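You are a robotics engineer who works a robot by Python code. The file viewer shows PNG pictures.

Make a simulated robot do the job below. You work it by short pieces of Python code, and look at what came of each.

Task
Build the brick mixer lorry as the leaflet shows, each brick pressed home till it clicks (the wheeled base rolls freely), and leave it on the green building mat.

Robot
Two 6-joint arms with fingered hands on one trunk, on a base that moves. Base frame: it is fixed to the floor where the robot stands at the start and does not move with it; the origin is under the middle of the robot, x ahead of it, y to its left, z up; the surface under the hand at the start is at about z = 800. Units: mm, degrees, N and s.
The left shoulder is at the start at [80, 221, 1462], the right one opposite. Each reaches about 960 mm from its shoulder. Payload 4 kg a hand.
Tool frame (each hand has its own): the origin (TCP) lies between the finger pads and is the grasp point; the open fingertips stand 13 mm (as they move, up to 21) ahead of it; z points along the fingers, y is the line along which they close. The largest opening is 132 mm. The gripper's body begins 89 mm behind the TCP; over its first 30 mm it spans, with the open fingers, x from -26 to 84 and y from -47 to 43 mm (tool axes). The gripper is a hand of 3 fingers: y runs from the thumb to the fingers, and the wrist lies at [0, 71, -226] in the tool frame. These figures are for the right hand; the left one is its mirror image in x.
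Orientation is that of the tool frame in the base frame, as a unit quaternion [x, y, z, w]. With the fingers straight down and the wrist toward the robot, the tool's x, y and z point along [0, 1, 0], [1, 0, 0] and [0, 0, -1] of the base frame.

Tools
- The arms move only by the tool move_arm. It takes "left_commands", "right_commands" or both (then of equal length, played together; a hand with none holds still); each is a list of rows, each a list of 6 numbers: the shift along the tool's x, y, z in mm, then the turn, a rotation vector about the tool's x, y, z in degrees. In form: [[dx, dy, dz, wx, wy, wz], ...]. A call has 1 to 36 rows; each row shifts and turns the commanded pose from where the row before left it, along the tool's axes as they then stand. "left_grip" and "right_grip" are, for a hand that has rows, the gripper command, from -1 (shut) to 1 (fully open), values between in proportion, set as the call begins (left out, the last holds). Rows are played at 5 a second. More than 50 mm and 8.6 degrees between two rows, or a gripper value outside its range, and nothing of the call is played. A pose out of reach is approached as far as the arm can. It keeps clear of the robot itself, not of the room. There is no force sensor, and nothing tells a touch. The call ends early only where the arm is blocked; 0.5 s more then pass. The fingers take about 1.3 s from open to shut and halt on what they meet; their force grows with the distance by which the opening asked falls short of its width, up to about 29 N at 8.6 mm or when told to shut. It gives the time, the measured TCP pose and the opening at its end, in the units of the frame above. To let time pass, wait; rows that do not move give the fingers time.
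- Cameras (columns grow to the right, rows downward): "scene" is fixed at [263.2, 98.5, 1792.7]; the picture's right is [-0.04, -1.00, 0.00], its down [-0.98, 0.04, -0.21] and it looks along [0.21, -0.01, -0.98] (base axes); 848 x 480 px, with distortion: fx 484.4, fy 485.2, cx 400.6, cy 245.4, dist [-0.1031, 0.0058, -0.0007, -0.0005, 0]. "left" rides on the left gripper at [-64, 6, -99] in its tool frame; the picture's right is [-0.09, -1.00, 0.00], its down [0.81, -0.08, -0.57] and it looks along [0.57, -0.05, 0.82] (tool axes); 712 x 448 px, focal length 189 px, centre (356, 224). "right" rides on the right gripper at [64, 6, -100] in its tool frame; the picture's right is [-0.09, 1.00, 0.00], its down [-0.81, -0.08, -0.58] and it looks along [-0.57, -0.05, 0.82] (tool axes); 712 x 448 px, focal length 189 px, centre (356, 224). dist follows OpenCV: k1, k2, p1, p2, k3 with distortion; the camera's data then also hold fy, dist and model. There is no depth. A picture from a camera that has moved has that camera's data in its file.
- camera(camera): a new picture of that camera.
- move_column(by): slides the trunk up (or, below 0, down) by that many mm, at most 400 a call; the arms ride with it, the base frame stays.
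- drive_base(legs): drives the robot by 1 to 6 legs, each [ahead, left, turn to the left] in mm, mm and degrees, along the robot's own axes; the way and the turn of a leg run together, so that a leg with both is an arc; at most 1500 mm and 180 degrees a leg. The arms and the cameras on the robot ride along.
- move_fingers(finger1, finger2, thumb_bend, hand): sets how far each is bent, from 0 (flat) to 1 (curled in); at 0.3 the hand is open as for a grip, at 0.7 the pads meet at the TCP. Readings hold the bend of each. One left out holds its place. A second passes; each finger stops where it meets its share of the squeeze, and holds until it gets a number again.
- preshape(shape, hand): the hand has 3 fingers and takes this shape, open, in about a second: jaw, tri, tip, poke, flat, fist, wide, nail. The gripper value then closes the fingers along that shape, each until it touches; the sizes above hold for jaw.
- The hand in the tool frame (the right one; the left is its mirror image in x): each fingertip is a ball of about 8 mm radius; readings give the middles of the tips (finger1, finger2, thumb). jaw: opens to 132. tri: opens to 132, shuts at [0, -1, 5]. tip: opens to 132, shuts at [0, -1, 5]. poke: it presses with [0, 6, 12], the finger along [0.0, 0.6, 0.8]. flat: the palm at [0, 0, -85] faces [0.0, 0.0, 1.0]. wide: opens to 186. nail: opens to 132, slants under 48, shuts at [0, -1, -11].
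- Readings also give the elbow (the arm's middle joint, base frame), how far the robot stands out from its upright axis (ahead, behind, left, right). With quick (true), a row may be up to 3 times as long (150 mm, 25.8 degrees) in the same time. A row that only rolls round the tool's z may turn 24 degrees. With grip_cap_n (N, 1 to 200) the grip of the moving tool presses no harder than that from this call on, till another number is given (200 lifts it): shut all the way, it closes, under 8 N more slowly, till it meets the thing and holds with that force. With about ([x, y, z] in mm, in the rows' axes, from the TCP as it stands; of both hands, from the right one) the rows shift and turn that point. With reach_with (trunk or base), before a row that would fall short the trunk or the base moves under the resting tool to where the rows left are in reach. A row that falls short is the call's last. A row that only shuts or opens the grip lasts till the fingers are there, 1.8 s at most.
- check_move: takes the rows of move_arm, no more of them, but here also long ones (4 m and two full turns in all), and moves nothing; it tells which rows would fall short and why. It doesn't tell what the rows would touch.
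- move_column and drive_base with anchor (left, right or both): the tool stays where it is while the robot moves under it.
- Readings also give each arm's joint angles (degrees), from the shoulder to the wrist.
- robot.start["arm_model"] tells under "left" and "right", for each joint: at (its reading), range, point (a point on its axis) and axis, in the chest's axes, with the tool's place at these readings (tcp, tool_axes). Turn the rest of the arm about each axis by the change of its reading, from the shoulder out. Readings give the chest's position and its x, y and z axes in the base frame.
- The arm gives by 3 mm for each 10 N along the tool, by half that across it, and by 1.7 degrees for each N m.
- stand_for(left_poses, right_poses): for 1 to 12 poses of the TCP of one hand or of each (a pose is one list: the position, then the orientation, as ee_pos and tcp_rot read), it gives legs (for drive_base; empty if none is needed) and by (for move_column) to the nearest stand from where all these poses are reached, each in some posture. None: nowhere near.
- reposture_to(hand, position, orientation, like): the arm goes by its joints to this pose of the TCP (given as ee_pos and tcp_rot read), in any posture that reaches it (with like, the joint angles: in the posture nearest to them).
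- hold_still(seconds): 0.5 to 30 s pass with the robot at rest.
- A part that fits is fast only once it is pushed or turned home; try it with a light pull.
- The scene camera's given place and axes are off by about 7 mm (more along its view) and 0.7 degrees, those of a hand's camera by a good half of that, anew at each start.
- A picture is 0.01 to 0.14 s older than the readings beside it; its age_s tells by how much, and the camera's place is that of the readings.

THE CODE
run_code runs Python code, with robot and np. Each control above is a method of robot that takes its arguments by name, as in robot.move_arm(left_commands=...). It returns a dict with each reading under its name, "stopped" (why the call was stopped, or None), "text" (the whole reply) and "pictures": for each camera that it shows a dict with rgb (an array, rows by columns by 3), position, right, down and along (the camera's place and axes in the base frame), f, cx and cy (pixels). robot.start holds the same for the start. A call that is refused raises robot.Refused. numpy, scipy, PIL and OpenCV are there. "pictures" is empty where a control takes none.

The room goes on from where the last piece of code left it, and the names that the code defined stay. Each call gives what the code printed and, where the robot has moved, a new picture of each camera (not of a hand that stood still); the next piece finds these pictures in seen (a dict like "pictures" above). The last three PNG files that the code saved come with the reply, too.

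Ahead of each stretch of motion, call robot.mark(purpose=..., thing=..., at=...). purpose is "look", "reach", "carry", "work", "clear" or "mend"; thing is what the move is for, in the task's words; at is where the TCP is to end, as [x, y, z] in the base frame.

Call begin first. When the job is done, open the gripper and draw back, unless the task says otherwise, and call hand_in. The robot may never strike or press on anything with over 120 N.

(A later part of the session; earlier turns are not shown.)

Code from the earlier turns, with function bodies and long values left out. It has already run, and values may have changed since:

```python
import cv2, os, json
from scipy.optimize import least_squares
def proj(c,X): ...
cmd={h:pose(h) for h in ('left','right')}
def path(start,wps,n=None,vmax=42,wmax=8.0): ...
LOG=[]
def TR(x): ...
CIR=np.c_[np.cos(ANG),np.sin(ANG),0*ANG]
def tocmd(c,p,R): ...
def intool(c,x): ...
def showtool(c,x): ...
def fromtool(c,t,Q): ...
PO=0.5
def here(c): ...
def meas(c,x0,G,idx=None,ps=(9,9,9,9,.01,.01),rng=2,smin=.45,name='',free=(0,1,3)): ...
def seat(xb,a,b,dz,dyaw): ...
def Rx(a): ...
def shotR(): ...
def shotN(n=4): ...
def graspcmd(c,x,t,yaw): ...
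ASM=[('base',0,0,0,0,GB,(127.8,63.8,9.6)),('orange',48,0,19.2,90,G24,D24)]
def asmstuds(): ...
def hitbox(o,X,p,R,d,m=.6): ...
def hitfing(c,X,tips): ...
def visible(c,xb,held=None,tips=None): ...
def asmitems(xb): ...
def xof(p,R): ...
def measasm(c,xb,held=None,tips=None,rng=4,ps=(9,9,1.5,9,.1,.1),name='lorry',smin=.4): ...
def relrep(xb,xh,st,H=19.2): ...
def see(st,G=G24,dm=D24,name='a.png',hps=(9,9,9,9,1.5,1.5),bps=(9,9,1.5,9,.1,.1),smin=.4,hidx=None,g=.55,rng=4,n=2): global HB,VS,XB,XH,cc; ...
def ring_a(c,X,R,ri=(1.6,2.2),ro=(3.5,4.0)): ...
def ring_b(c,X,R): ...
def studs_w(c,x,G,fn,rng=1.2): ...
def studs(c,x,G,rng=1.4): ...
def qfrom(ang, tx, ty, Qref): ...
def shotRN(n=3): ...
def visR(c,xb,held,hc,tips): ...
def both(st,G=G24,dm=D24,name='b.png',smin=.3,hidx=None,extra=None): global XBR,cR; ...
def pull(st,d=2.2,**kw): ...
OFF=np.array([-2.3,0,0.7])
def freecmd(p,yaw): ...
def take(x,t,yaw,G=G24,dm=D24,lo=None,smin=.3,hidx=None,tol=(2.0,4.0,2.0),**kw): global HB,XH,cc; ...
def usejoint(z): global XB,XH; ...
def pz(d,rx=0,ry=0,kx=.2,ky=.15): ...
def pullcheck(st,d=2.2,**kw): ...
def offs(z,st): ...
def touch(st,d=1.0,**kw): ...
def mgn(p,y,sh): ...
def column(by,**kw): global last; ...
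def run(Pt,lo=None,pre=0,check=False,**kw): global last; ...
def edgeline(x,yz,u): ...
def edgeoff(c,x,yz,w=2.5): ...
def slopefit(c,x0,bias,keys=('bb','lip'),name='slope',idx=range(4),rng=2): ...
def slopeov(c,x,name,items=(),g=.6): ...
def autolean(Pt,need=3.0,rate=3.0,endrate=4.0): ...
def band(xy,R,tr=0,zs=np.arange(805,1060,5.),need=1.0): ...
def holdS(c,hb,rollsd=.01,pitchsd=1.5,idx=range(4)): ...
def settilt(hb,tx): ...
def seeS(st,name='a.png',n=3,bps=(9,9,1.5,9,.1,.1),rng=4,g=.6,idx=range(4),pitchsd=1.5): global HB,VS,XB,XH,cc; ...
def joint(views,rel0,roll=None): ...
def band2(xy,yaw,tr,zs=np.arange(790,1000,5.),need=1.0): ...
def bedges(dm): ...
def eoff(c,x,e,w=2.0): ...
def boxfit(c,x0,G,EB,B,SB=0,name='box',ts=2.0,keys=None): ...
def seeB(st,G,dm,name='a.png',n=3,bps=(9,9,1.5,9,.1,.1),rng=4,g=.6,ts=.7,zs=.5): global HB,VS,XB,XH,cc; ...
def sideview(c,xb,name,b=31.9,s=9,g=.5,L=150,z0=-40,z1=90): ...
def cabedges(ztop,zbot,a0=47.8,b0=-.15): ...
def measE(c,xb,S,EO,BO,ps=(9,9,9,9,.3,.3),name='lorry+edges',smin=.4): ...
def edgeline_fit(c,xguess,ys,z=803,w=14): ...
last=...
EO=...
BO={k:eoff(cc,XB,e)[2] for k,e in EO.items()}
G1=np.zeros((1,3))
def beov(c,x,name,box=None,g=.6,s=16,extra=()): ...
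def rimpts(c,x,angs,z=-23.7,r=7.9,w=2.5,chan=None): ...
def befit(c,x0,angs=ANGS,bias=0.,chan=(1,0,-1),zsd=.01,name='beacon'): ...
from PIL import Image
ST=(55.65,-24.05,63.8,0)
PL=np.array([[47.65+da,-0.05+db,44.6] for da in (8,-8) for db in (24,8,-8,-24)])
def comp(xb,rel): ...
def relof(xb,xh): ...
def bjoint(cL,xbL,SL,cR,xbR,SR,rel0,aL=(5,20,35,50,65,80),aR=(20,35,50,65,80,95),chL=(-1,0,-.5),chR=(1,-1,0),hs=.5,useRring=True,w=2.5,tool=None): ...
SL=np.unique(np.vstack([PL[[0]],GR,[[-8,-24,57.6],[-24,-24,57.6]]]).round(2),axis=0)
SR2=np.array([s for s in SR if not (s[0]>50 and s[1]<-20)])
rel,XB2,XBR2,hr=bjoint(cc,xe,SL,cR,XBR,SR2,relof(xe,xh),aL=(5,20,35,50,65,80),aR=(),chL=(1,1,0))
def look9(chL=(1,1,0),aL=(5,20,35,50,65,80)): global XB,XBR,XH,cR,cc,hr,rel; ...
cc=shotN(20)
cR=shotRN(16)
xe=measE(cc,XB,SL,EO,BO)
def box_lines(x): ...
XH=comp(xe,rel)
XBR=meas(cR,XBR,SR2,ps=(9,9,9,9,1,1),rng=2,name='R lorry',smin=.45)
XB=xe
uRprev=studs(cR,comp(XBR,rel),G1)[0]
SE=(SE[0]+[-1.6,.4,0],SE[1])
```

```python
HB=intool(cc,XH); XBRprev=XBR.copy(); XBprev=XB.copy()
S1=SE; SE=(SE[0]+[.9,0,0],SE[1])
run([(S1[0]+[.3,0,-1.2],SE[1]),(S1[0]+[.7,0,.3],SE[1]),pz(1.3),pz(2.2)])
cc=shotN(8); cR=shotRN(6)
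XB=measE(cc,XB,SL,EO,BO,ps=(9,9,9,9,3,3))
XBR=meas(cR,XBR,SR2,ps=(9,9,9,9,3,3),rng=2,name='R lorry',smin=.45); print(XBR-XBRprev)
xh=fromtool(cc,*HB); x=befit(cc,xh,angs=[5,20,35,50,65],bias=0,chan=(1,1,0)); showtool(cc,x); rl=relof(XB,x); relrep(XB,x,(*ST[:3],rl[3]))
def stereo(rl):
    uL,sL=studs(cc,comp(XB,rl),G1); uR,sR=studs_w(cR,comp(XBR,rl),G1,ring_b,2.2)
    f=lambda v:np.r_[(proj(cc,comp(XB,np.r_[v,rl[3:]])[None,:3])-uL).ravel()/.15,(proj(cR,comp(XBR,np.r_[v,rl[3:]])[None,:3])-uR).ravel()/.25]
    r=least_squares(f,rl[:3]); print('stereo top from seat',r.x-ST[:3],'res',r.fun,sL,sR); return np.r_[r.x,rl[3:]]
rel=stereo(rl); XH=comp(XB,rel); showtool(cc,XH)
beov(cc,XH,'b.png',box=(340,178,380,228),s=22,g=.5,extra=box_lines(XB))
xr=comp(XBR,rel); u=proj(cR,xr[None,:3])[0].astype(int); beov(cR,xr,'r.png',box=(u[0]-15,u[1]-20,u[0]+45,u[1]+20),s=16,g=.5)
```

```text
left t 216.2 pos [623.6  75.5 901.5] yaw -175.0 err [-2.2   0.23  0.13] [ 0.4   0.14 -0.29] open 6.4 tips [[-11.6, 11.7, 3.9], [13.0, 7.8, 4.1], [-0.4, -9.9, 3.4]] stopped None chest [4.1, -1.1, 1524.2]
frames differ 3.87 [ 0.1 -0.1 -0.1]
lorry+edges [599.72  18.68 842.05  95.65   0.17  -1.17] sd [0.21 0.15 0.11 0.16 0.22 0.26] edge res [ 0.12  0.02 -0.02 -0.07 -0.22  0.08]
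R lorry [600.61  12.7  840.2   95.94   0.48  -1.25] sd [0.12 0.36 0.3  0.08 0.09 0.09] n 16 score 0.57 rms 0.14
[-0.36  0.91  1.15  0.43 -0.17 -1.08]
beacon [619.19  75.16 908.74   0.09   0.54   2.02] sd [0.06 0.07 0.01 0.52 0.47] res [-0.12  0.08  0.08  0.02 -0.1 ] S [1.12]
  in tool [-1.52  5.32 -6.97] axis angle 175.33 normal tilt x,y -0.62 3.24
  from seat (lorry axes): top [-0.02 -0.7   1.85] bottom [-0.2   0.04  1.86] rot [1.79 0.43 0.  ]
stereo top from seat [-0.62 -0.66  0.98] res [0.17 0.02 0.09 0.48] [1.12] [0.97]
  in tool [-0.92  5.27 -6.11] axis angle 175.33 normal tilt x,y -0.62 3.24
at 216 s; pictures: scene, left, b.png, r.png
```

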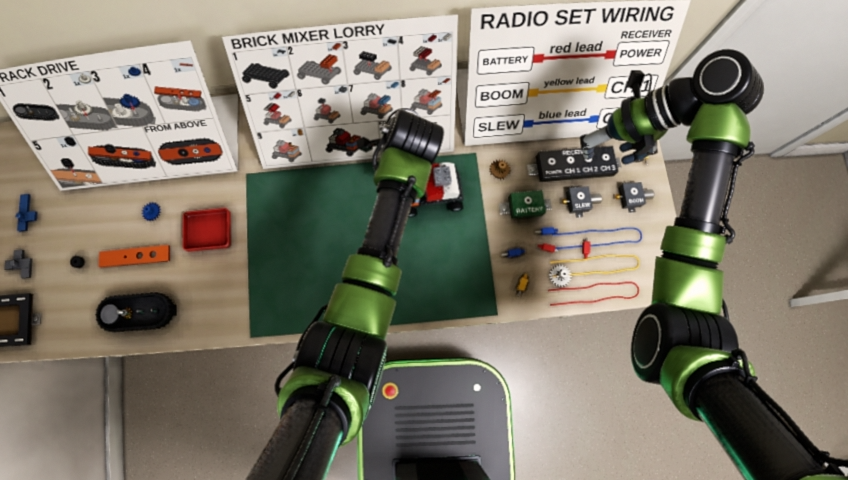

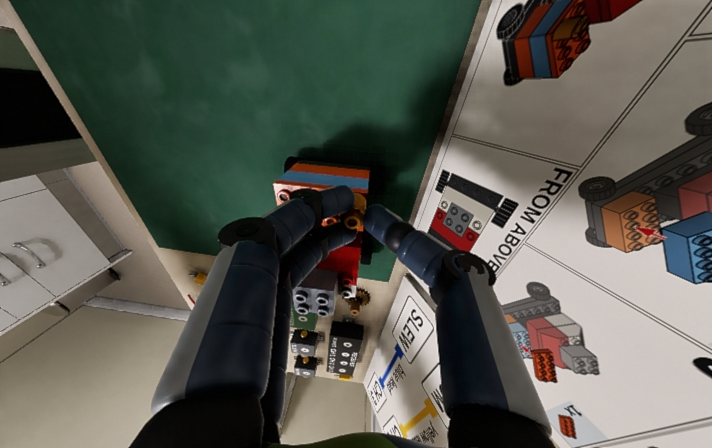

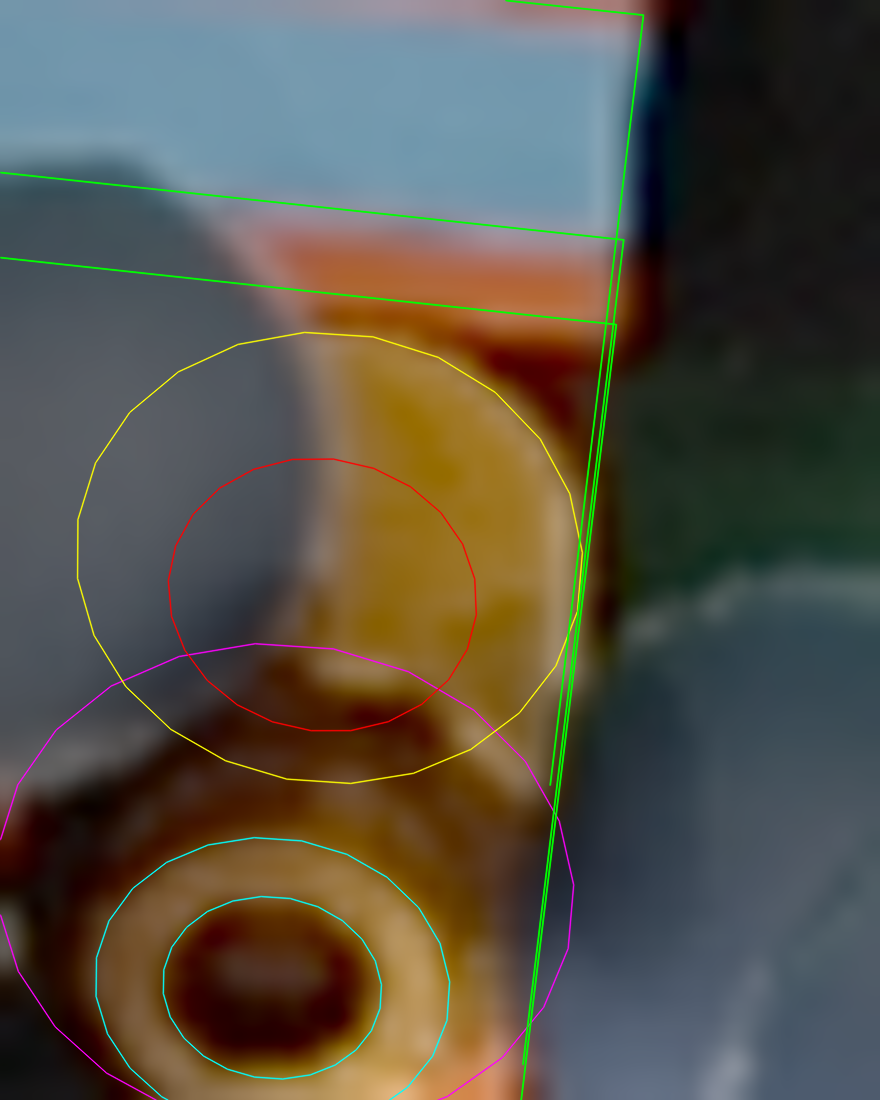

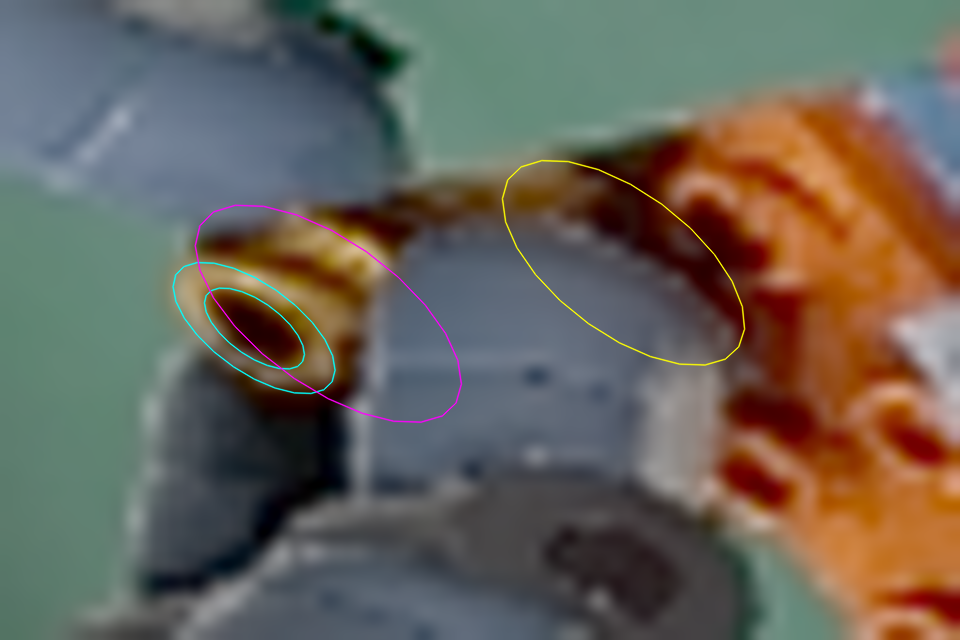

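```python
print(last['right_fingertips'], last.get('right_opening'), [k for k in last])
D=[]
for c_,r in LOG:
    for h in ('left','right'):
        k=[kk for kk in r if kk.startswith(h) and ('open' in kk or 'width' in kk)]
        if k: D.append((round(r[k[0]],0),r[h+'_fingertips']))
seen_=set()
for o,t in sorted(D,key=lambda d:d[0]):
    if o not in seen_: seen_.add(o); print(o,t)
```

```text
[[11.4, 33.4, 4.9], [-11.2, 32.3, 4.5], [-0.4, -34.2, 3.7]] 49.6 ['stopped', 'text', 'time', 'left_ee_pos', 'left_tcp_rot', 'left_opening', 'left_shape', 'left_bend', 'left_fingertips', 'left_joint angles', 'left_elbow', 'right_ee_pos', 'right_tcp_rot', 'right_opening', 'right_shape', 'right_bend', 'right_fingertips', 'right_joint angles', 'right_elbow', "left joints allow a turn about the tool's z of", 'trunk travel left (down, up)', 'robot x, y, heading', 'stands out', 'chest position', 'chest axes', 'pictures']
6.0 [[-11.5, 11.6, 4.7], [13.0, 7.8, 4.1], [0.3, -8.9, 2.9]]
7.0 [[-12.2, 12.8, 4.6], [12.0, 9.3, 4.1], [0.3, -8.9, 2.9]]
23.0 [[-11.7, 17.3, -10.8], [12.6, 18.0, -11.5], [-0.2, -20.5, -13.0]]
28.0 [[-11.6, 22.6, 5.2], [12.0, 20.8, 5.1], [-0.5, -20.1, 2.0]]
29.0 [[-12.3, 21.7, 4.7], [12.2, 21.9, 4.2], [-0.4, -20.9, 2.9]]
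30.0 [[-11.7, 22.3, 4.0], [12.2, 20.9, 4.7], [0.0, -19.5, 2.4]]
41.0 [[-11.8, 27.9, 4.5], [12.7, 28.0, 4.6], [0.8, -26.9, 2.8]]
42.0 [[-12.2, 28.1, 5.8], [11.6, 27.9, 5.4], [0.2, -28.2, 2.8]]
43.0 [[-11.3, 27.3, 4.5], [12.1, 25.9, 5.3], [0.4, -32.2, 4.4]]
50.0 [[11.4, 33.4, 4.9], [-11.2, 32.3, 4.5], [-0.4, -34.2, 3.7]]
57.0 [[-12.4, 38.3, 4.6], [11.7, 37.9, 4.5], [0.4, -35.9, 3.0]]
58.0 [[-11.3, 37.5, 4.6], [12.2, 38.4, 5.3], [-0.3, -35.9, 3.2]]
59.0 [[-11.8, 39.0, 5.3], [12.1, 39.0, 4.8], [0.4, -34.5, 2.6]]
73.0 [[-11.6, 44.6, 4.6], [10.9, 44.9, 5.6], [0.5, -45.1, 3.8]]
79.0 [[-11.6, 48.2, 4.8], [12.0, 47.0, 4.8], [0.0, -49.3, 4.1]]
80.0 [[-13.2, 47.1, 6.0], [11.6, 47.0, 5.4], [0.5, -48.8, 4.3]]
81.0 [[-12.8, 49.3, 5.2], [12.2, 48.9, 4.9], [-0.6, -50.4, 4.2]]
83.0 [[-12.7, 47.4, 5.6], [12.0, 46.7, 4.9], [-0.1, -50.5, 5.1]]
87.0 [[-12.3, 52.2, 4.7], [11.9, 51.9, 5.3], [0.0, -53.2, 4.0]]
at 216 s; pictures: none, as the robot has not moved
```

```python
run([pz(1.2),pz(.4)])
robot.mark(purpose='clear',thing='amber round beacon brick',at=[float(v) for v in SE[0]+OFF+[0,0,30]])
run([pz(.5),pz(.7),pz(1.5),pz(5),pz(13),pz(23),pz(30)],lo=44)
cc=shotN(8); cR=shotRN(6)
XB=np.r_[XB[:2],841.3,XB[3],0,0]
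XH=comp(XB,np.r_[ST[:3],rel[3],0,0])
XB,VS=measasm(cc,XB,(XH,(15.8,15.8,19.2)),last['left_fingertips']); print(len(VS))
XBR=meas(cR,np.r_[XBR[:2],839.2,XBR[3],.55,-.18],SR2,ps=(9,9,9,9,3,3),rng=2,name='R lorry',smin=.45)
rel=stereo(np.r_[ST[:3],rel[3],0,0]); XH=comp(XB,rel)
beov(cc,XH,'b.png',s=11,g=.5,extra=box_lines(XB))
xr=comp(XBR,rel); u=proj(cR,xr[None,:3])[0].astype(int); beov(cR,xr,'r.png',box=(u[0]-15,u[1]-20,u[0]+45,u[1]+20),s=16,g=.5)
```

```text
left t 217.0 pos [624.9  76.8 898.4] yaw -175.0 err [-0.9   1.53 -1.17] [ 0.57 -0.01 -0.3 ] open 6.4 tips [[-11.6, 11.7, 3.9], [13.0, 7.8, 4.1], [-0.4, -9.9, 3.4]] stopped None chest [4.1, -1.1, 1524.2]
left t 219.9 pos [623.5  74.9 928.6] yaw -175.0 err [-2.3  -0.37 -0.57] [ 0.57 -0.01 -0.3 ] open 43.9 tips [[-11.3, 29.8, 4.7], [11.8, 30.1, 5.4], [0.2, -31.9, 4.6]] stopped None chest [3.9, -1.1, 1524.2]
frames differ 7.15 [0. 0. 0.]
lorry [598.25  18.78 841.45  97.52  -0.01   0.02] sd [0.13 0.24 0.2  0.12 0.1  0.1 ] n 7 score 0.95 rms 0.13
7
R lorry [599.28  12.22 839.36  97.54   0.58  -0.14] sd [0.11 0.36 0.29 0.07 0.09 0.09] n 17 score 0.77 rms 0.12
stereo top from seat [-0.68 -0.94  0.45] res [-0.12 -0.02 -0.05 -0.3 ] [0.94] [0.85]
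at 220 s; pictures: scene, left, b.png, r.png
```

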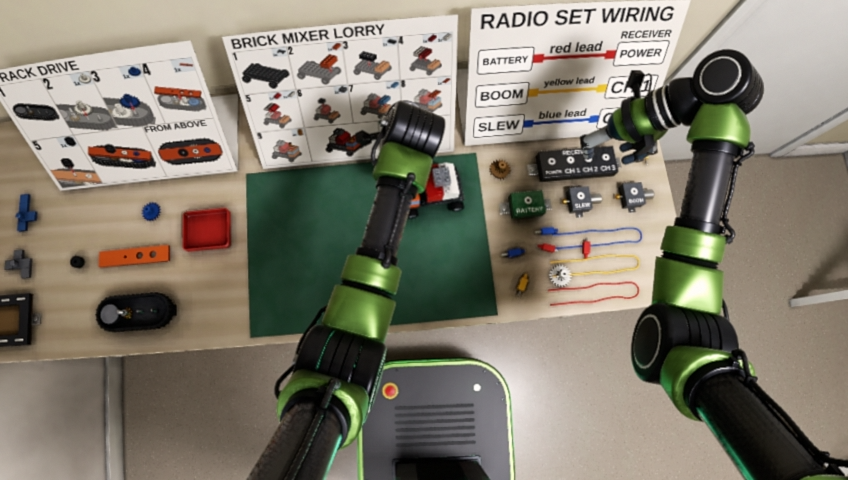

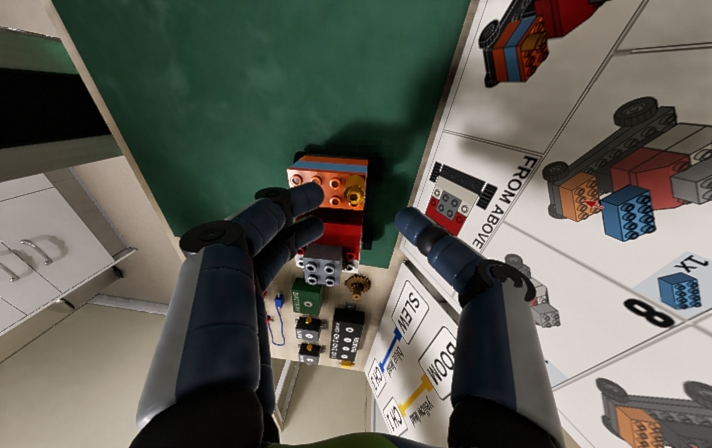

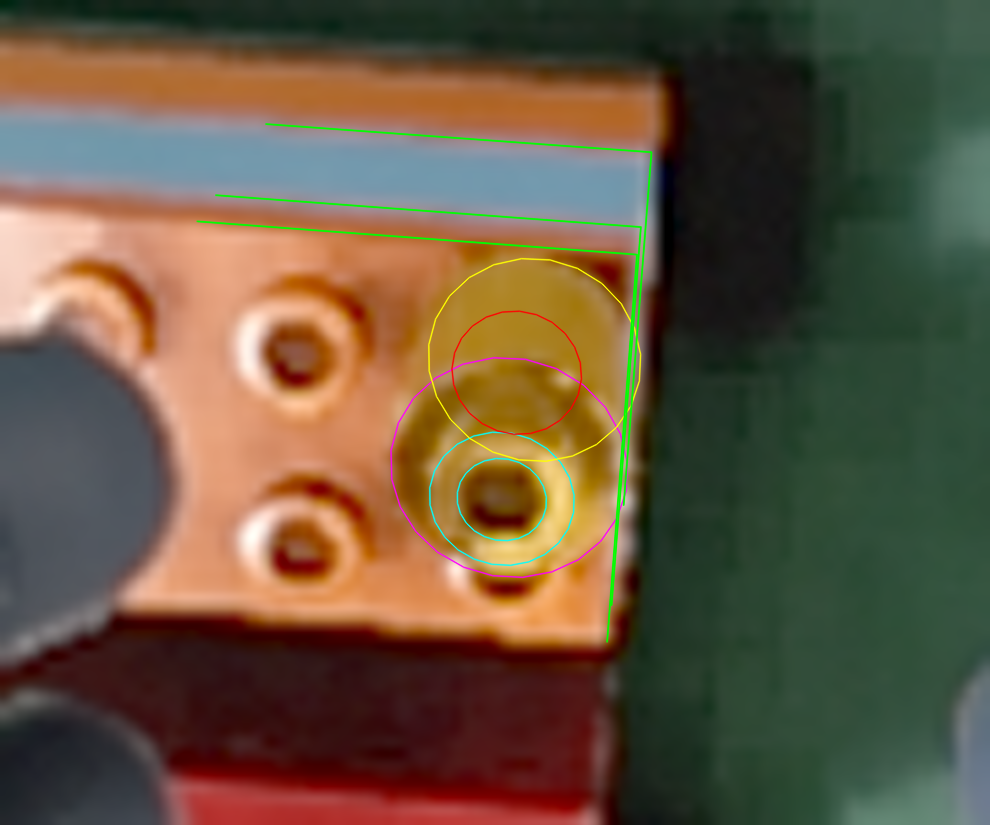

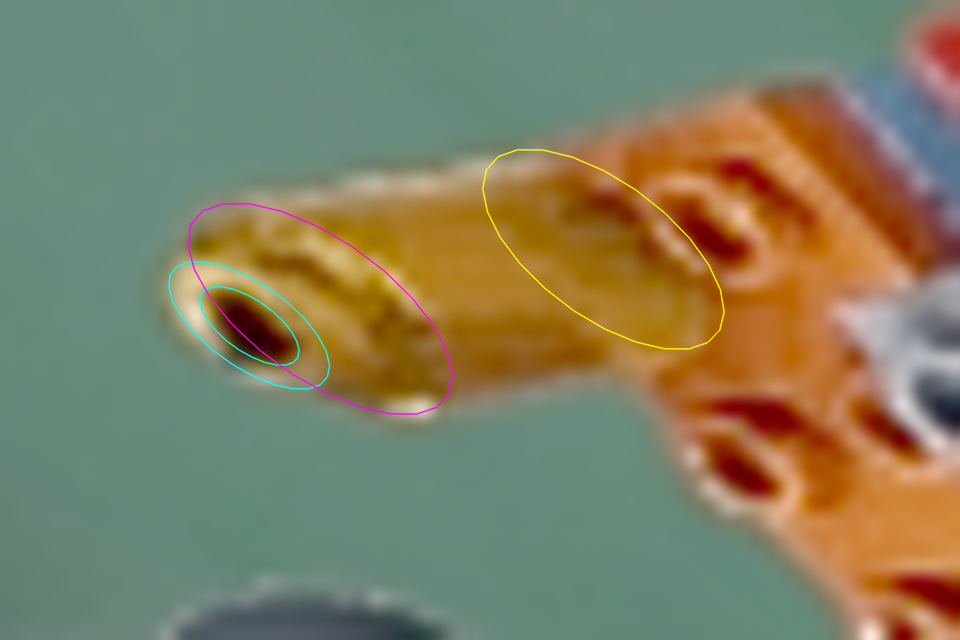

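```python
hp,hR=here(cc); tb=np.array([0.2,-31.5,4.0])
top=XH[:3].copy(); print('beacon top',top,'thumb',hp+hR@tb)
seatT=seat(XB,*ST)[:3]; aim=(top+seatT)/2; aim[2]=seatT[2]+8
PR=tocmd(cc,aim-hR@tb,hR); print(PR[0],cmd['left'][0])
robot.mark(purpose='reach',thing='amber round beacon brick',at=[float(v) for v in PR[0]+OFF])
mid=(np.r_[PR[0][:2]*.85+cmd['left'][0][:2]*.15,cmd['left'][0][2]-1],PR[1])
Pt=path(cmd['left'],[mid,(PR[0]+[0,0,3.],PR[1])],vmax=14)
for p_,R_ in Pt: print(p_-PR[0])
run(Pt,grip_cap_n=200)
cc=shotN(6); cR=shotRN(6); hp,hR=here(cc); tb=np.array(last['left_fingertips'][2]); print('thumb - aim',hp+hR@tb-aim)
def ball(c,ctr,r=8):
    v=ctr-np.array(c['position']); v/=np.linalg.norm(v); e1=np.cross(v,[0,0,1.]); e1/=np.linalg.norm(e1); e2=np.cross(v,e1)
    return ctr+r*(CIR[:,:1]*e1+CIR[:,1:2]*e2)
beov(cc,XH,'b.png',s=11,g=.5,extra=box_lines(XB)+[(ball(cc,hp+hR@tb),(255,255,255))])
xr=comp(XBR,rel); u=proj(cR,xr[None,:3])[0].astype(int); beov(cR,xr,'r.png',box=(max(0,u[0]-40),u[1]-30,u[0]+40,u[1]+25),s=14,g=.5,extra=[(ball(cR,hp+hR@tb+xr[:3]-XH[:3]),(255,255,255))])
```

```text
beacon top [615.82  76.57 905.69] thumb [654.1   77.21 922.42]
[587.02  74.89 920.01] [625.8   75.27 929.17]
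[23.69  0.23  9.03]
[10.78  0.11  8.53]
[0. 0. 3.]
left t 221.1 pos [585.3  74.4 922.8] yaw -175.0 err [-1.72 -0.49 -0.21] [ 0.57 -0.01 -0.3 ] open 43.9 tips [[-11.3, 29.8, 4.7], [11.8, 30.1, 5.4], [0.2, -31.9, 4.6]] stopped None chest [3.9, -1.1, 1524.3]
frames differ 4.43 [0. 0. 0.]
thumb - aim [ 1.16 -0.66  1.7 ]
at 221 s; pictures: scene, left, b.png, r.png
```

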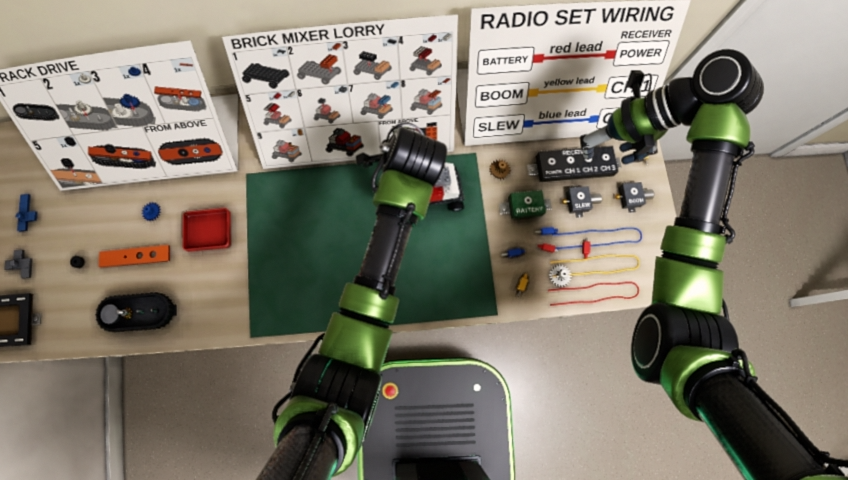

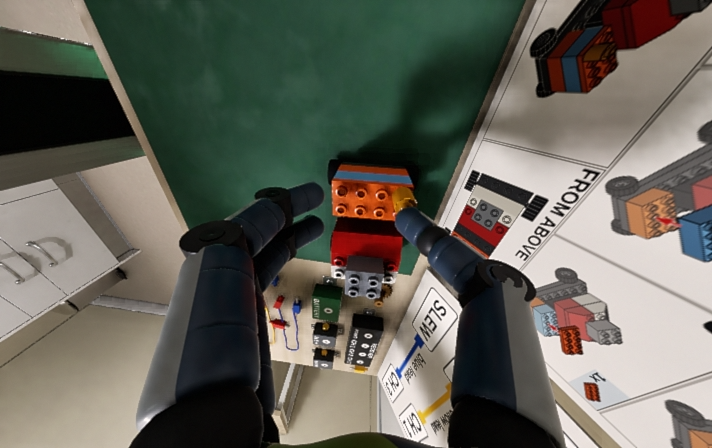

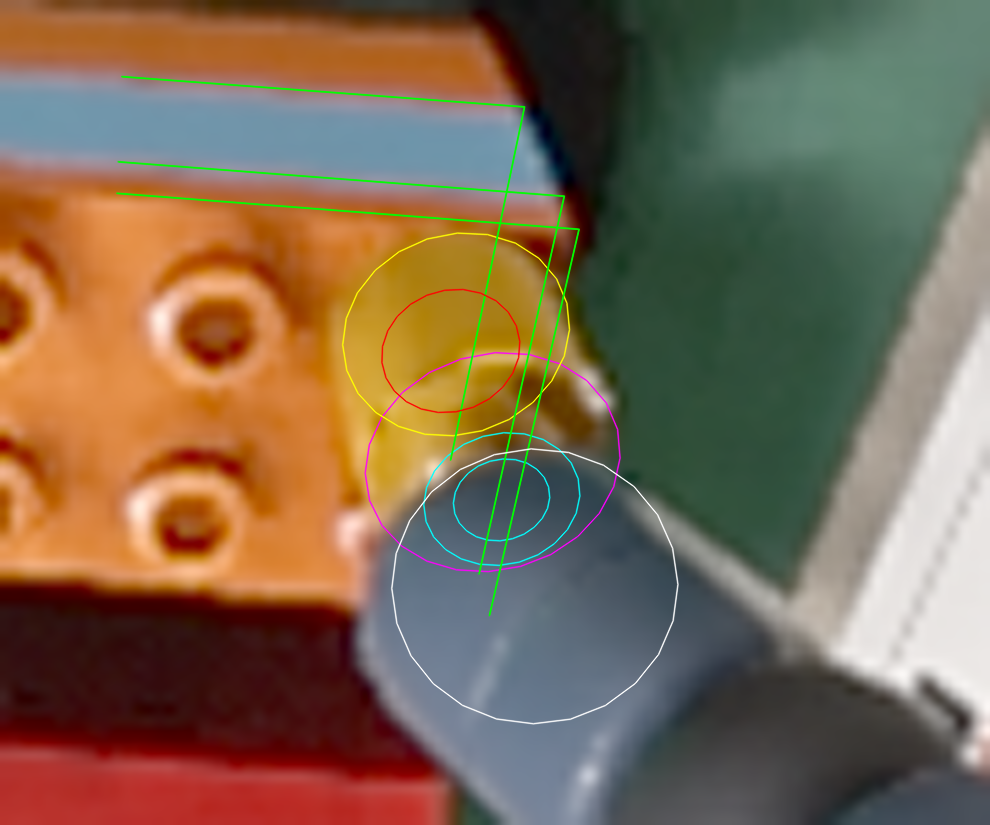

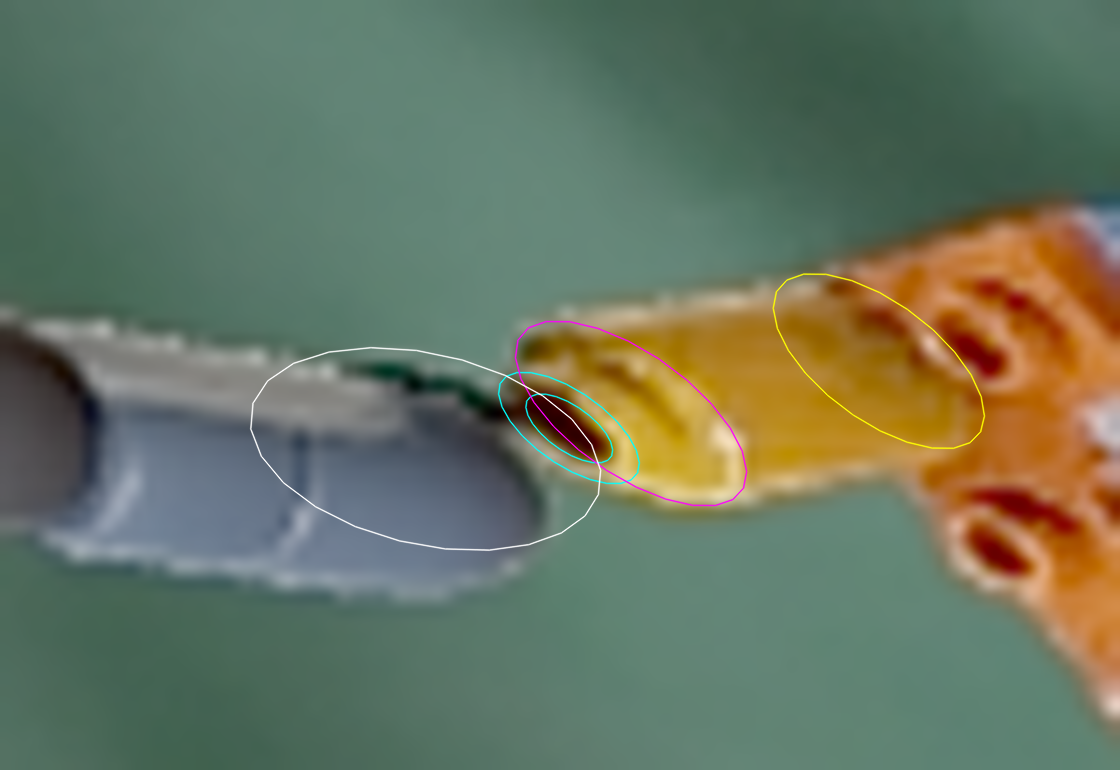

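```python
XB,VS=measasm(cc,XB,(XH,(15.8,15.8,19.2)),last['left_fingertips'])
XBR=meas(cR,XBR,SR2,ps=(9,9,9,9,3,3),rng=2,name='R lorry',smin=.45)
loL=proj(cc,XH[None,:3])[0].astype(int)-[45,45]; loR=np.array([max(0,u[0]-40),u[1]-30])
pL=(np.array([(357,630),(368,565),(395,515),(440,478),(500,456),(372,685)])+.5)/11-.5+loL+PO
pR=(np.array([(545,510),(535,470),(500,425),(535,548),(490,580),(440,598)])+.5)/14-.5+loR+PO
def rays(c,uv):
    d=np.array(c['along'])[None]+((uv[:,:1]-c['cx'])/c['f'])*np.array(c['right'])[None]+((uv[:,1:]-c['cy'])/c['f'])*np.array(c['down'])[None]
    return d/np.linalg.norm(d,axis=1)[:,None]
print(proj(cc,np.array(cc['position'])+100*rays(cc,pL))-pL, proj(cR,np.array(cR['position'])+100*rays(cR,pR))-pR)
def f(v):
    out=[]
    for c,xb,uv in ((cc,XB,pL),(cR,XBR,pR)):
        p,R=TR(xb); ctr=p+R@v[:3]; out.append(np.linalg.norm(np.cross(rays(c,uv),ctr-np.array(c['position'])),axis=1)-v[3])
    return np.concatenate(out+[[(v[3]-8)*.5]])
r=least_squares(f,np.r_[ST[0],ST[1],ST[2]+10,8]); print(r.x-np.r_[ST[:3],0],r.fun)
p,R=TR(XB); ctr=p+R@r.x[:3]; print('in tool',hR.T@(ctr-hp))
```

```text
lorry [598.14  18.04 839.91  97.5    0.02   0.05] sd [0.11 0.18 0.14 0.08 0.09 0.1 ] n 14 score 0.83 rms 0.16
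R lorry [599.42  11.86 839.59  97.55   0.55  -0.1 ] sd [0.12 0.36 0.3  0.07 0.09 0.09] n 17 score 0.75 rms 0.17
[[ 0. -0.]
 [-0. -0.]
 [ 0. -0.]
 [ 0. -0.]
 [-0. -0.]
 [-0. -0.]] [[0.01 0.01]
 [0.01 0.01]
 [0.01 0.01]
 [0.01 0.01]
 [0.01 0.01]
 [0.01 0.01]]
[-0.29 -0.52 15.15  9.13] [ 0.04 -0.09  0.   -0.01  0.06  0.03 -0.19 -0.05  0.32 -0.07 -0.07  0.31  0.57]
in tool [ -0.03 -30.38   0.88]
at 221 s; pictures: none, as the robot has not moved
```

```python
robot.mark(purpose='work',thing='amber round beacon brick',at=[float(v) for v in PR[0]+OFF-[0,0,1]])
C0=cmd['left']; h0=TR(XB)[1].T@(hp-TR(XB)[0]); print(h0)
run([(C0[0]+[-.1*max(0,d-3.5),0,-d],C0[1]) for d in (2,3.7,5,6,7)])
def chk():
    global cc,cR,XB,XBR
    cc=shotN(6); cR=shotRN(6); hp,hR=here(cc)
    XB,VS_=measasm(cc,XB,(XH,(15.8,15.8,19.2)),last['left_fingertips'],ps=(9,9,9,9,1,1))
    XBR=meas(cR,XBR,SR2,ps=(9,9,9,9,3,3),rng=2,name='R lorry',smin=.45)
    h=TR(XB)[1].T@(hp-TR(XB)[0]); print('hand moved (lorry axes)',h-h0,'commanded',cmd['left'][0]-C0[0])
    xh=comp(XB,np.r_[ST[:3],rel[3],0,0]); beov(cc,xh,'b.png',s=11,g=.5)
    xr=comp(XBR,np.r_[ST[:3],rel[3],0,0]); u=proj(cR,xr[None,:3])[0].astype(int); beov(cR,xr,'r.png',box=(max(0,u[0]-40),u[1]-30,u[0]+40,u[1]+25),s=14,g=.5)
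chk()
```

```text
[56.65  5.58 82.5 ]
left t 222.7 pos [585.1  75.  919.1] yaw -174.9 err [-1.57  0.11  3.09] [ 0.51 -0.42 -0.22] open 43.0 tips [[-11.3, 29.8, 4.7], [11.8, 30.1, 5.4], [0.0, -30.2, 4.5]] stopped None chest [3.3, -1.5, 1524.0]
frames differ 5.58 [0. 0. 0.]
Traceback (most recent call last):
  File "code24", line 5, in cal
    raw=c.get('raw',c); d=corr(raw,V); d['tcp']=here0(raw); d['raw']=raw; return d
                          ~~~~^^^^^^^
  File "code23", line 7, in corr
    hp,hR=here(c); hR2=Rot.from_rotvec(e[3:],degrees=True).as_matrix()@hR
          ~~~~^^^
  File "code24", line 3, in here
    def here(c): return c['tcp'] if 'tcp' in c else here0(c)
                                                    ~~~~~^^^
  File "code18", line 4, in here
    R=Rof(c)@RC.T; return np.array(c['position'])-R@C0,R
                                                  ~^~~
ValueError: setting an array element with a sequence. The requested array has an inhomogeneous shape after 2 dimensions. The detected shape was (2, 3) + inhomogeneous part.
at 223 s; pictures: scene, left
```

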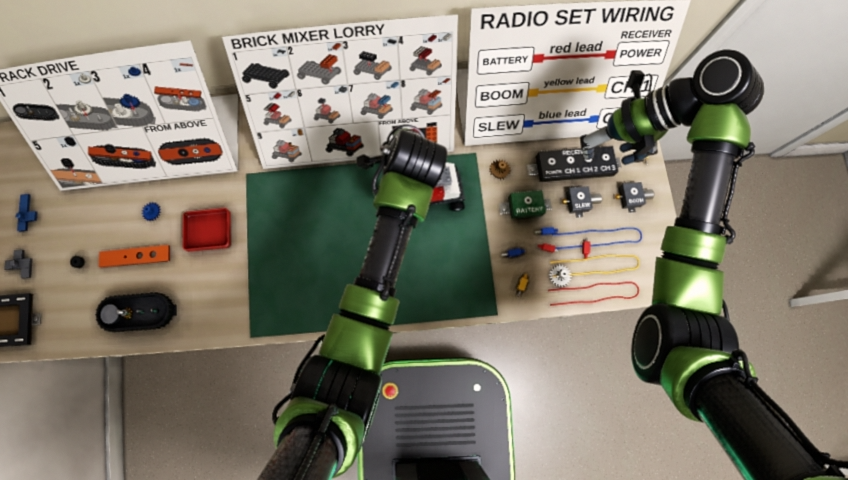

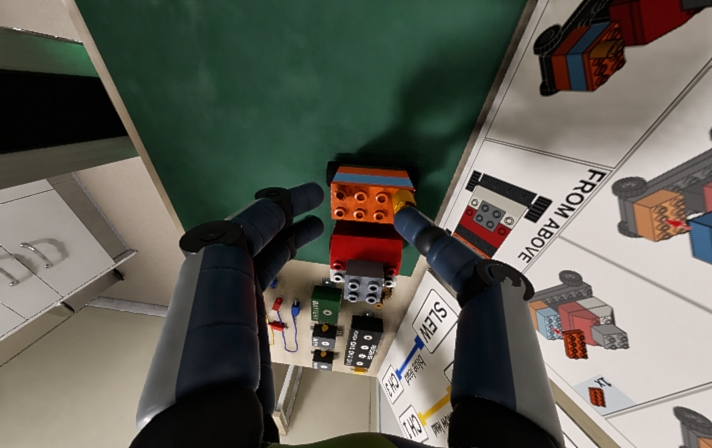

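```python
CP0=C0
raw=cc['raw']; tp,tR=cc['tcp']; C0=tR.T@(np.array(raw['position'])-tp); print(C0)
def chk():
    global cc,cR,XB,XBR
    cc=shotN(6); cR=shotRN(6); hp,hR=here(cc)
    XB,VS_=measasm(cc,XB,(XH,(15.8,15.8,19.2)),last['left_fingertips'],ps=(9,9,9,9,1,1))
    XBR=meas(cR,XBR,SR2,ps=(9,9,9,9,3,3),rng=2,name='R lorry',smin=.45)
    h=TR(XB)[1].T@(hp-TR(XB)[0]); print('hand moved (lorry axes)',h-h0,'commanded',cmd['left'][0]-CP0[0])
    xh=comp(XB,np.r_[ST[:3],rel[3],0,0]); beov(cc,xh,'b.png',s=11,g=.5)
    xr=comp(XBR,np.r_[ST[:3],rel[3],0,0]); u=proj(cR,xr[None,:3])[0].astype(int); beov(cR,xr,'r.png',box=(max(0,u[0]-40),u[1]-30,u[0]+40,u[1]+25),s=14,g=.5)
chk()
```

```text
[-64.3   6.2 -99.3]
frames differ 5.6 [0. 0. 0.]
lorry [598.51  17.73 841.09  97.48   0.24   0.08] sd [0.2  0.34 0.15 0.09 0.18 0.24] n 14 score 0.90 rms 0.08
R lorry [599.36  11.27 839.13  97.55   0.6   -0.24] sd [0.11 0.35 0.29 0.07 0.09 0.09] n 18 score 0.77 rms 0.13
hand moved (lorry axes) [ 0.53  0.29 -4.57] commanded [-0.35  0.   -7.  ]
at 223 s; pictures: b.png, r.png
```

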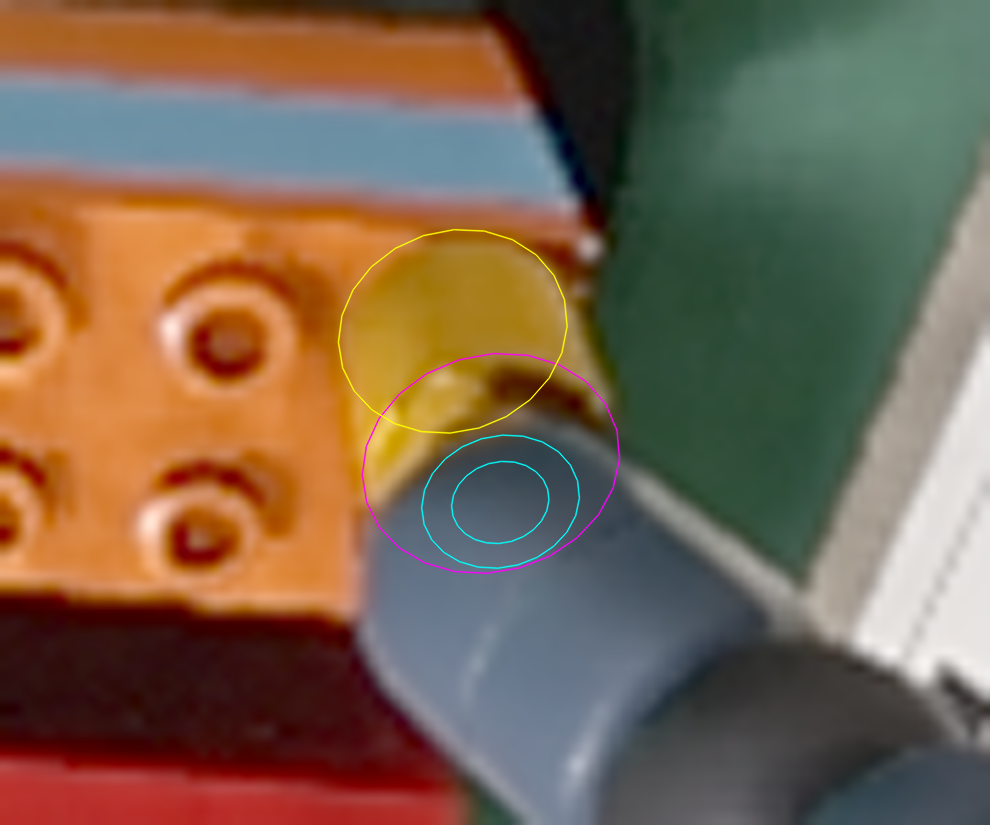

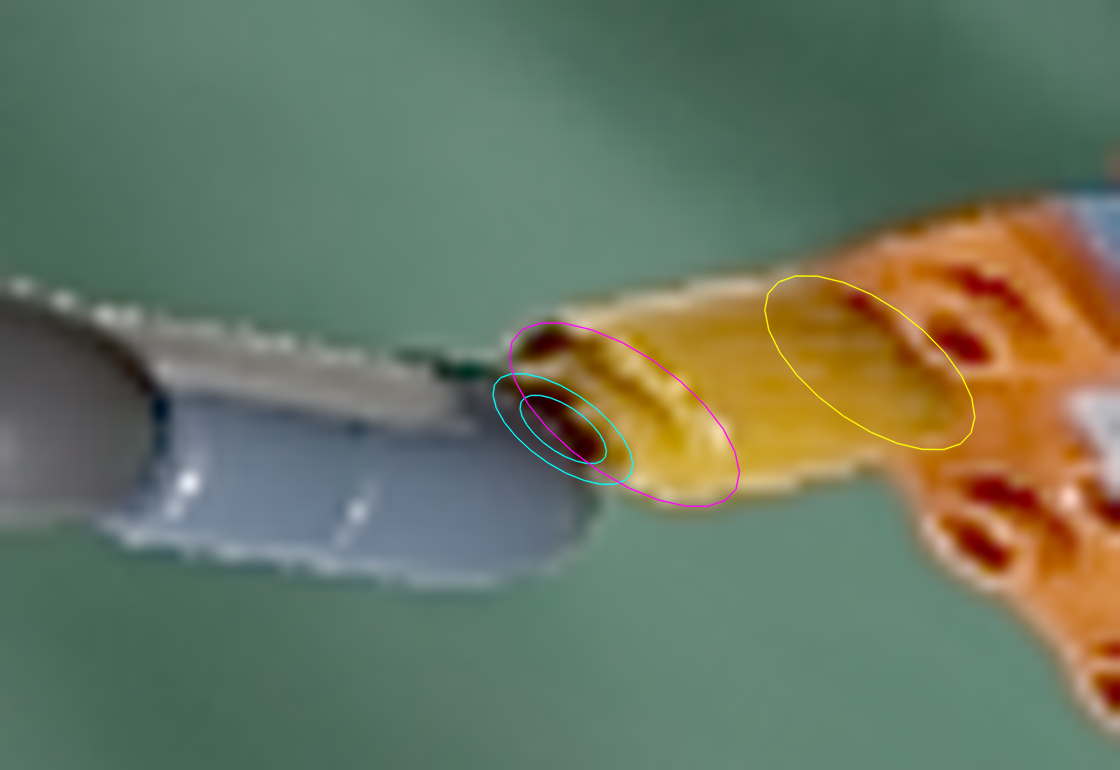

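```python
run([(CP0[0]+[-.15*max(0,d-3.5),0,-d],CP0[1]) for d in (7.7,8.4,8.4)])
robot.mark(purpose='clear',thing='amber round beacon brick',at=[float(v) for v in CP0[0]+OFF+[0,0,22]])
run([(CP0[0]+[-.15*max(0,d-3.5),0,-d],CP0[1]) for d in (6,1,-8,-17,-22)])
cc=shotN(10); cR=shotRN(8)
XH=comp(XB,np.r_[ST[:3],rel[3],0,0])
XB,VS=measasm(cc,XB,(XH,(15.8,15.8,19.2)),last['left_fingertips'],ps=(9,9,9,9,1,1)); print(len(VS))
XBR=meas(cR,XBR,SR2,ps=(9,9,9,9,3,3),rng=2,name='R lorry',smin=.45)
rel=stereo(np.r_[ST[:3],rel[3],0,0]); XH=comp(XB,np.r_[ST[:3],rel[3],0,0])
beov(cc,XH,'b.png',s=11,g=.5,extra=[(TR(XB)[0]+(s_+r_*CIR)@TR(XB)[1].T,(0,255,0)) for s_ in PL for r_ in (2.9,4.7)])
xr=comp(XBR,np.r_[ST[:3],rel[3],0,0]); u=proj(cR,xr[None,:3])[0].astype(int); beov(cR,xr,'r.png',box=(u[0]-15,u[1]-20,u[0]+55,u[1]+30),s=16,g=.5,extra=[(TR(XBR)[0]+(s_+r_*CIR)@TR(XBR)[1].T,(0,255,0)) for s_ in PL for r_ in (2.9,4.7)])
```

```text
left t 223.6 pos [585.   74.9 919.1] yaw -174.9 err [-1.29  0.01  4.49] [ 0.52 -0.59 -0.22] open 43.0 tips [[-11.3, 29.8, 4.7], [11.8, 30.1, 5.4], [0.0, -30.2, 4.5]] stopped None chest [3.0, -1.5, 1524.0]
left t 225.0 pos [584.7  74.3 944.7] yaw -175.0 err [-2.32 -0.59 -0.31] [ 0.41 -0.02 -0.29] open 44.1 tips [[-11.3, 29.8, 4.7], [11.8, 30.1, 5.4], [0.3, -31.9, 4.4]] stopped None chest [3.5, -0.9, 1524.4]
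frames differ 5.15 [0. 0. 0.]
lorry [597.72  18.67 841.07  97.45   0.33   0.22] sd [0.27 0.38 0.18 0.12 0.24 0.29] n 14 score 0.89 rms 0.08
14
R lorry [599.33  12.25 839.17  97.52   0.59  -0.23] sd [0.11 0.33 0.28 0.07 0.09 0.08] n 18 score 0.79 rms 0.11
stereo top from seat [-0.36 -0.03  0.08] res [-0.07 -0.01 -0.05 -0.12] [1.01] [0.97]
at 225 s; pictures: scene, left, b.png, r.png
```

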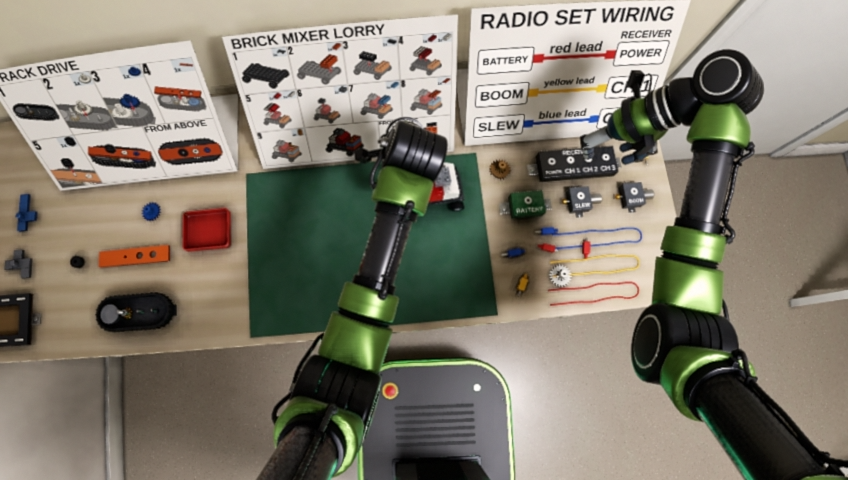

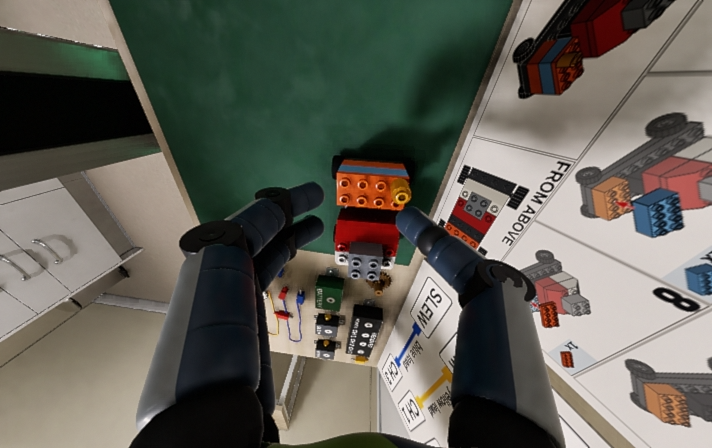

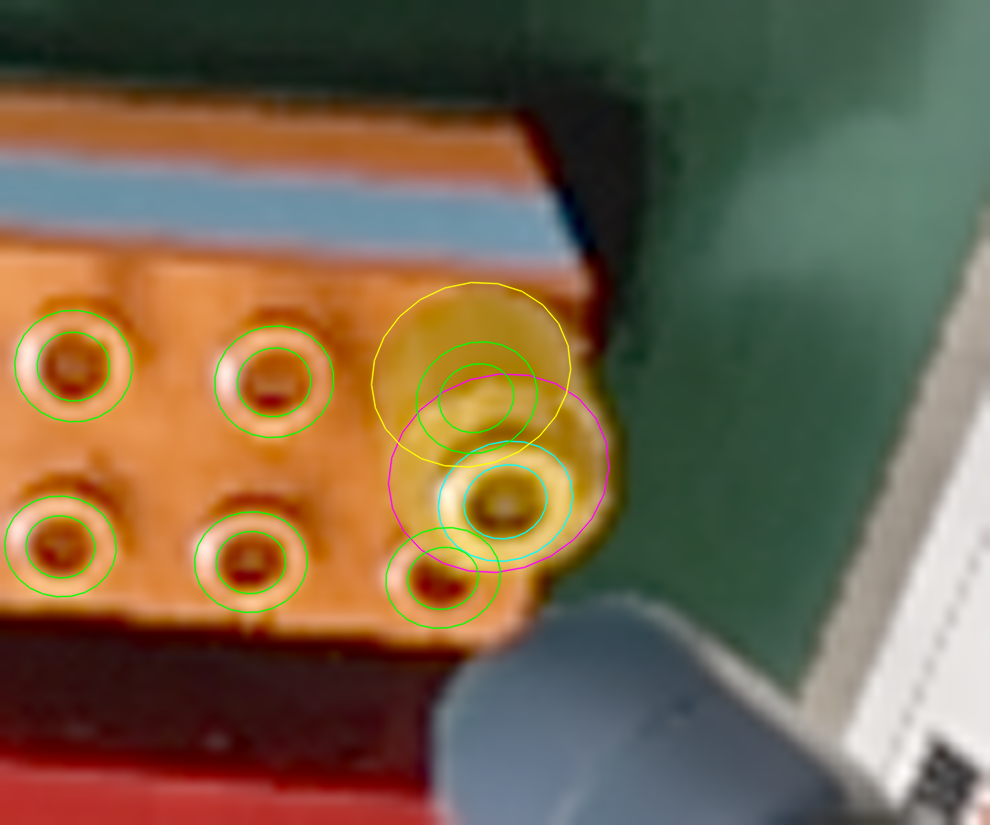

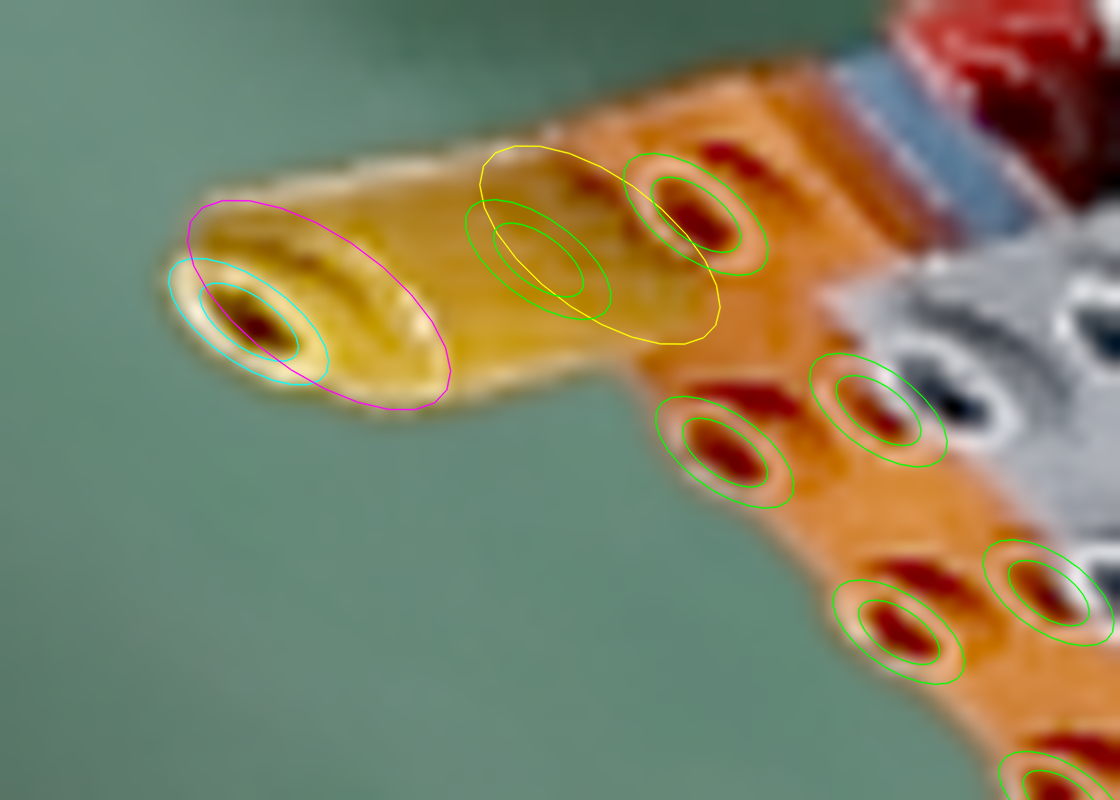

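```python
ASM.append(('beacon',ST[0],ST[1],ST[2],0,G1,(15.8,15.8,19.2)))
end=freecmd([470,230,1020],-175)
robot.mark(purpose='clear',thing='brick mixer lorry',at=[470,230,1020])
mid=(cmd['left'][0]+[-12,18,35],cmd['left'][1])
Pt=path(cmd['left'],[mid,end],vmax=36)
run(Pt,lo=90)
cc=shotN(8); cR=shotRN(6)
sc=robot.camera(camera='scene')['pictures']['scene']
Image.fromarray(sc['rgb'][10:350,210:520].astype(np.uint8)).resize((1240,1360),Image.LANCZOS).save('s.png')
u=proj(cc,XB[None,:3]+[0,0,30])[0].astype(int); print(u)
im=(255*(np.clip(cc['rgb'][max(0,u[1]-70):u[1]+70,max(0,u[0]-90):u[0]+90],0,255)/255.)**.7).astype(np.uint8); Image.fromarray(cv2.resize(im,None,fx=7,fy=7,interpolation=cv2.INTER_CUBIC)).save('l.png')
im=(255*(np.clip(cR['rgb'][0:210,0:260],0,255)/255.)**.8).astype(np.uint8); Image.fromarray(cv2.resize(im,None,fx=5,fy=5,interpolation=cv2.INTER_CUBIC)).save('r.png')
```

```text
7 rows, max turn 1.1289317514773363 left hand would fall short: row 7 (row 7: joint 6 at its end (1 is at the shoulder); short by 22.0 mm and 1.0 degrees; no clear posture reaches the last pose from here; it does with the base 71.0 mm ahead and 71.0 to the left; it does with the tool turned by [-15.0, -1.0, 0.0] degrees about the base axes; with reach_with the robot looks for a place from which the rows are in reach)
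left fingertips at the last pose, as now bent (base frame): [[440.0, 240.0, 1014.0], [442.0, 216.0, 1014.0], [503.0, 233.0, 1016.0]]
frames differ 2.34 [0. 0. 0.]
[366 228]
at 225 s; pictures: scene, s.png, l.png, r.png
```

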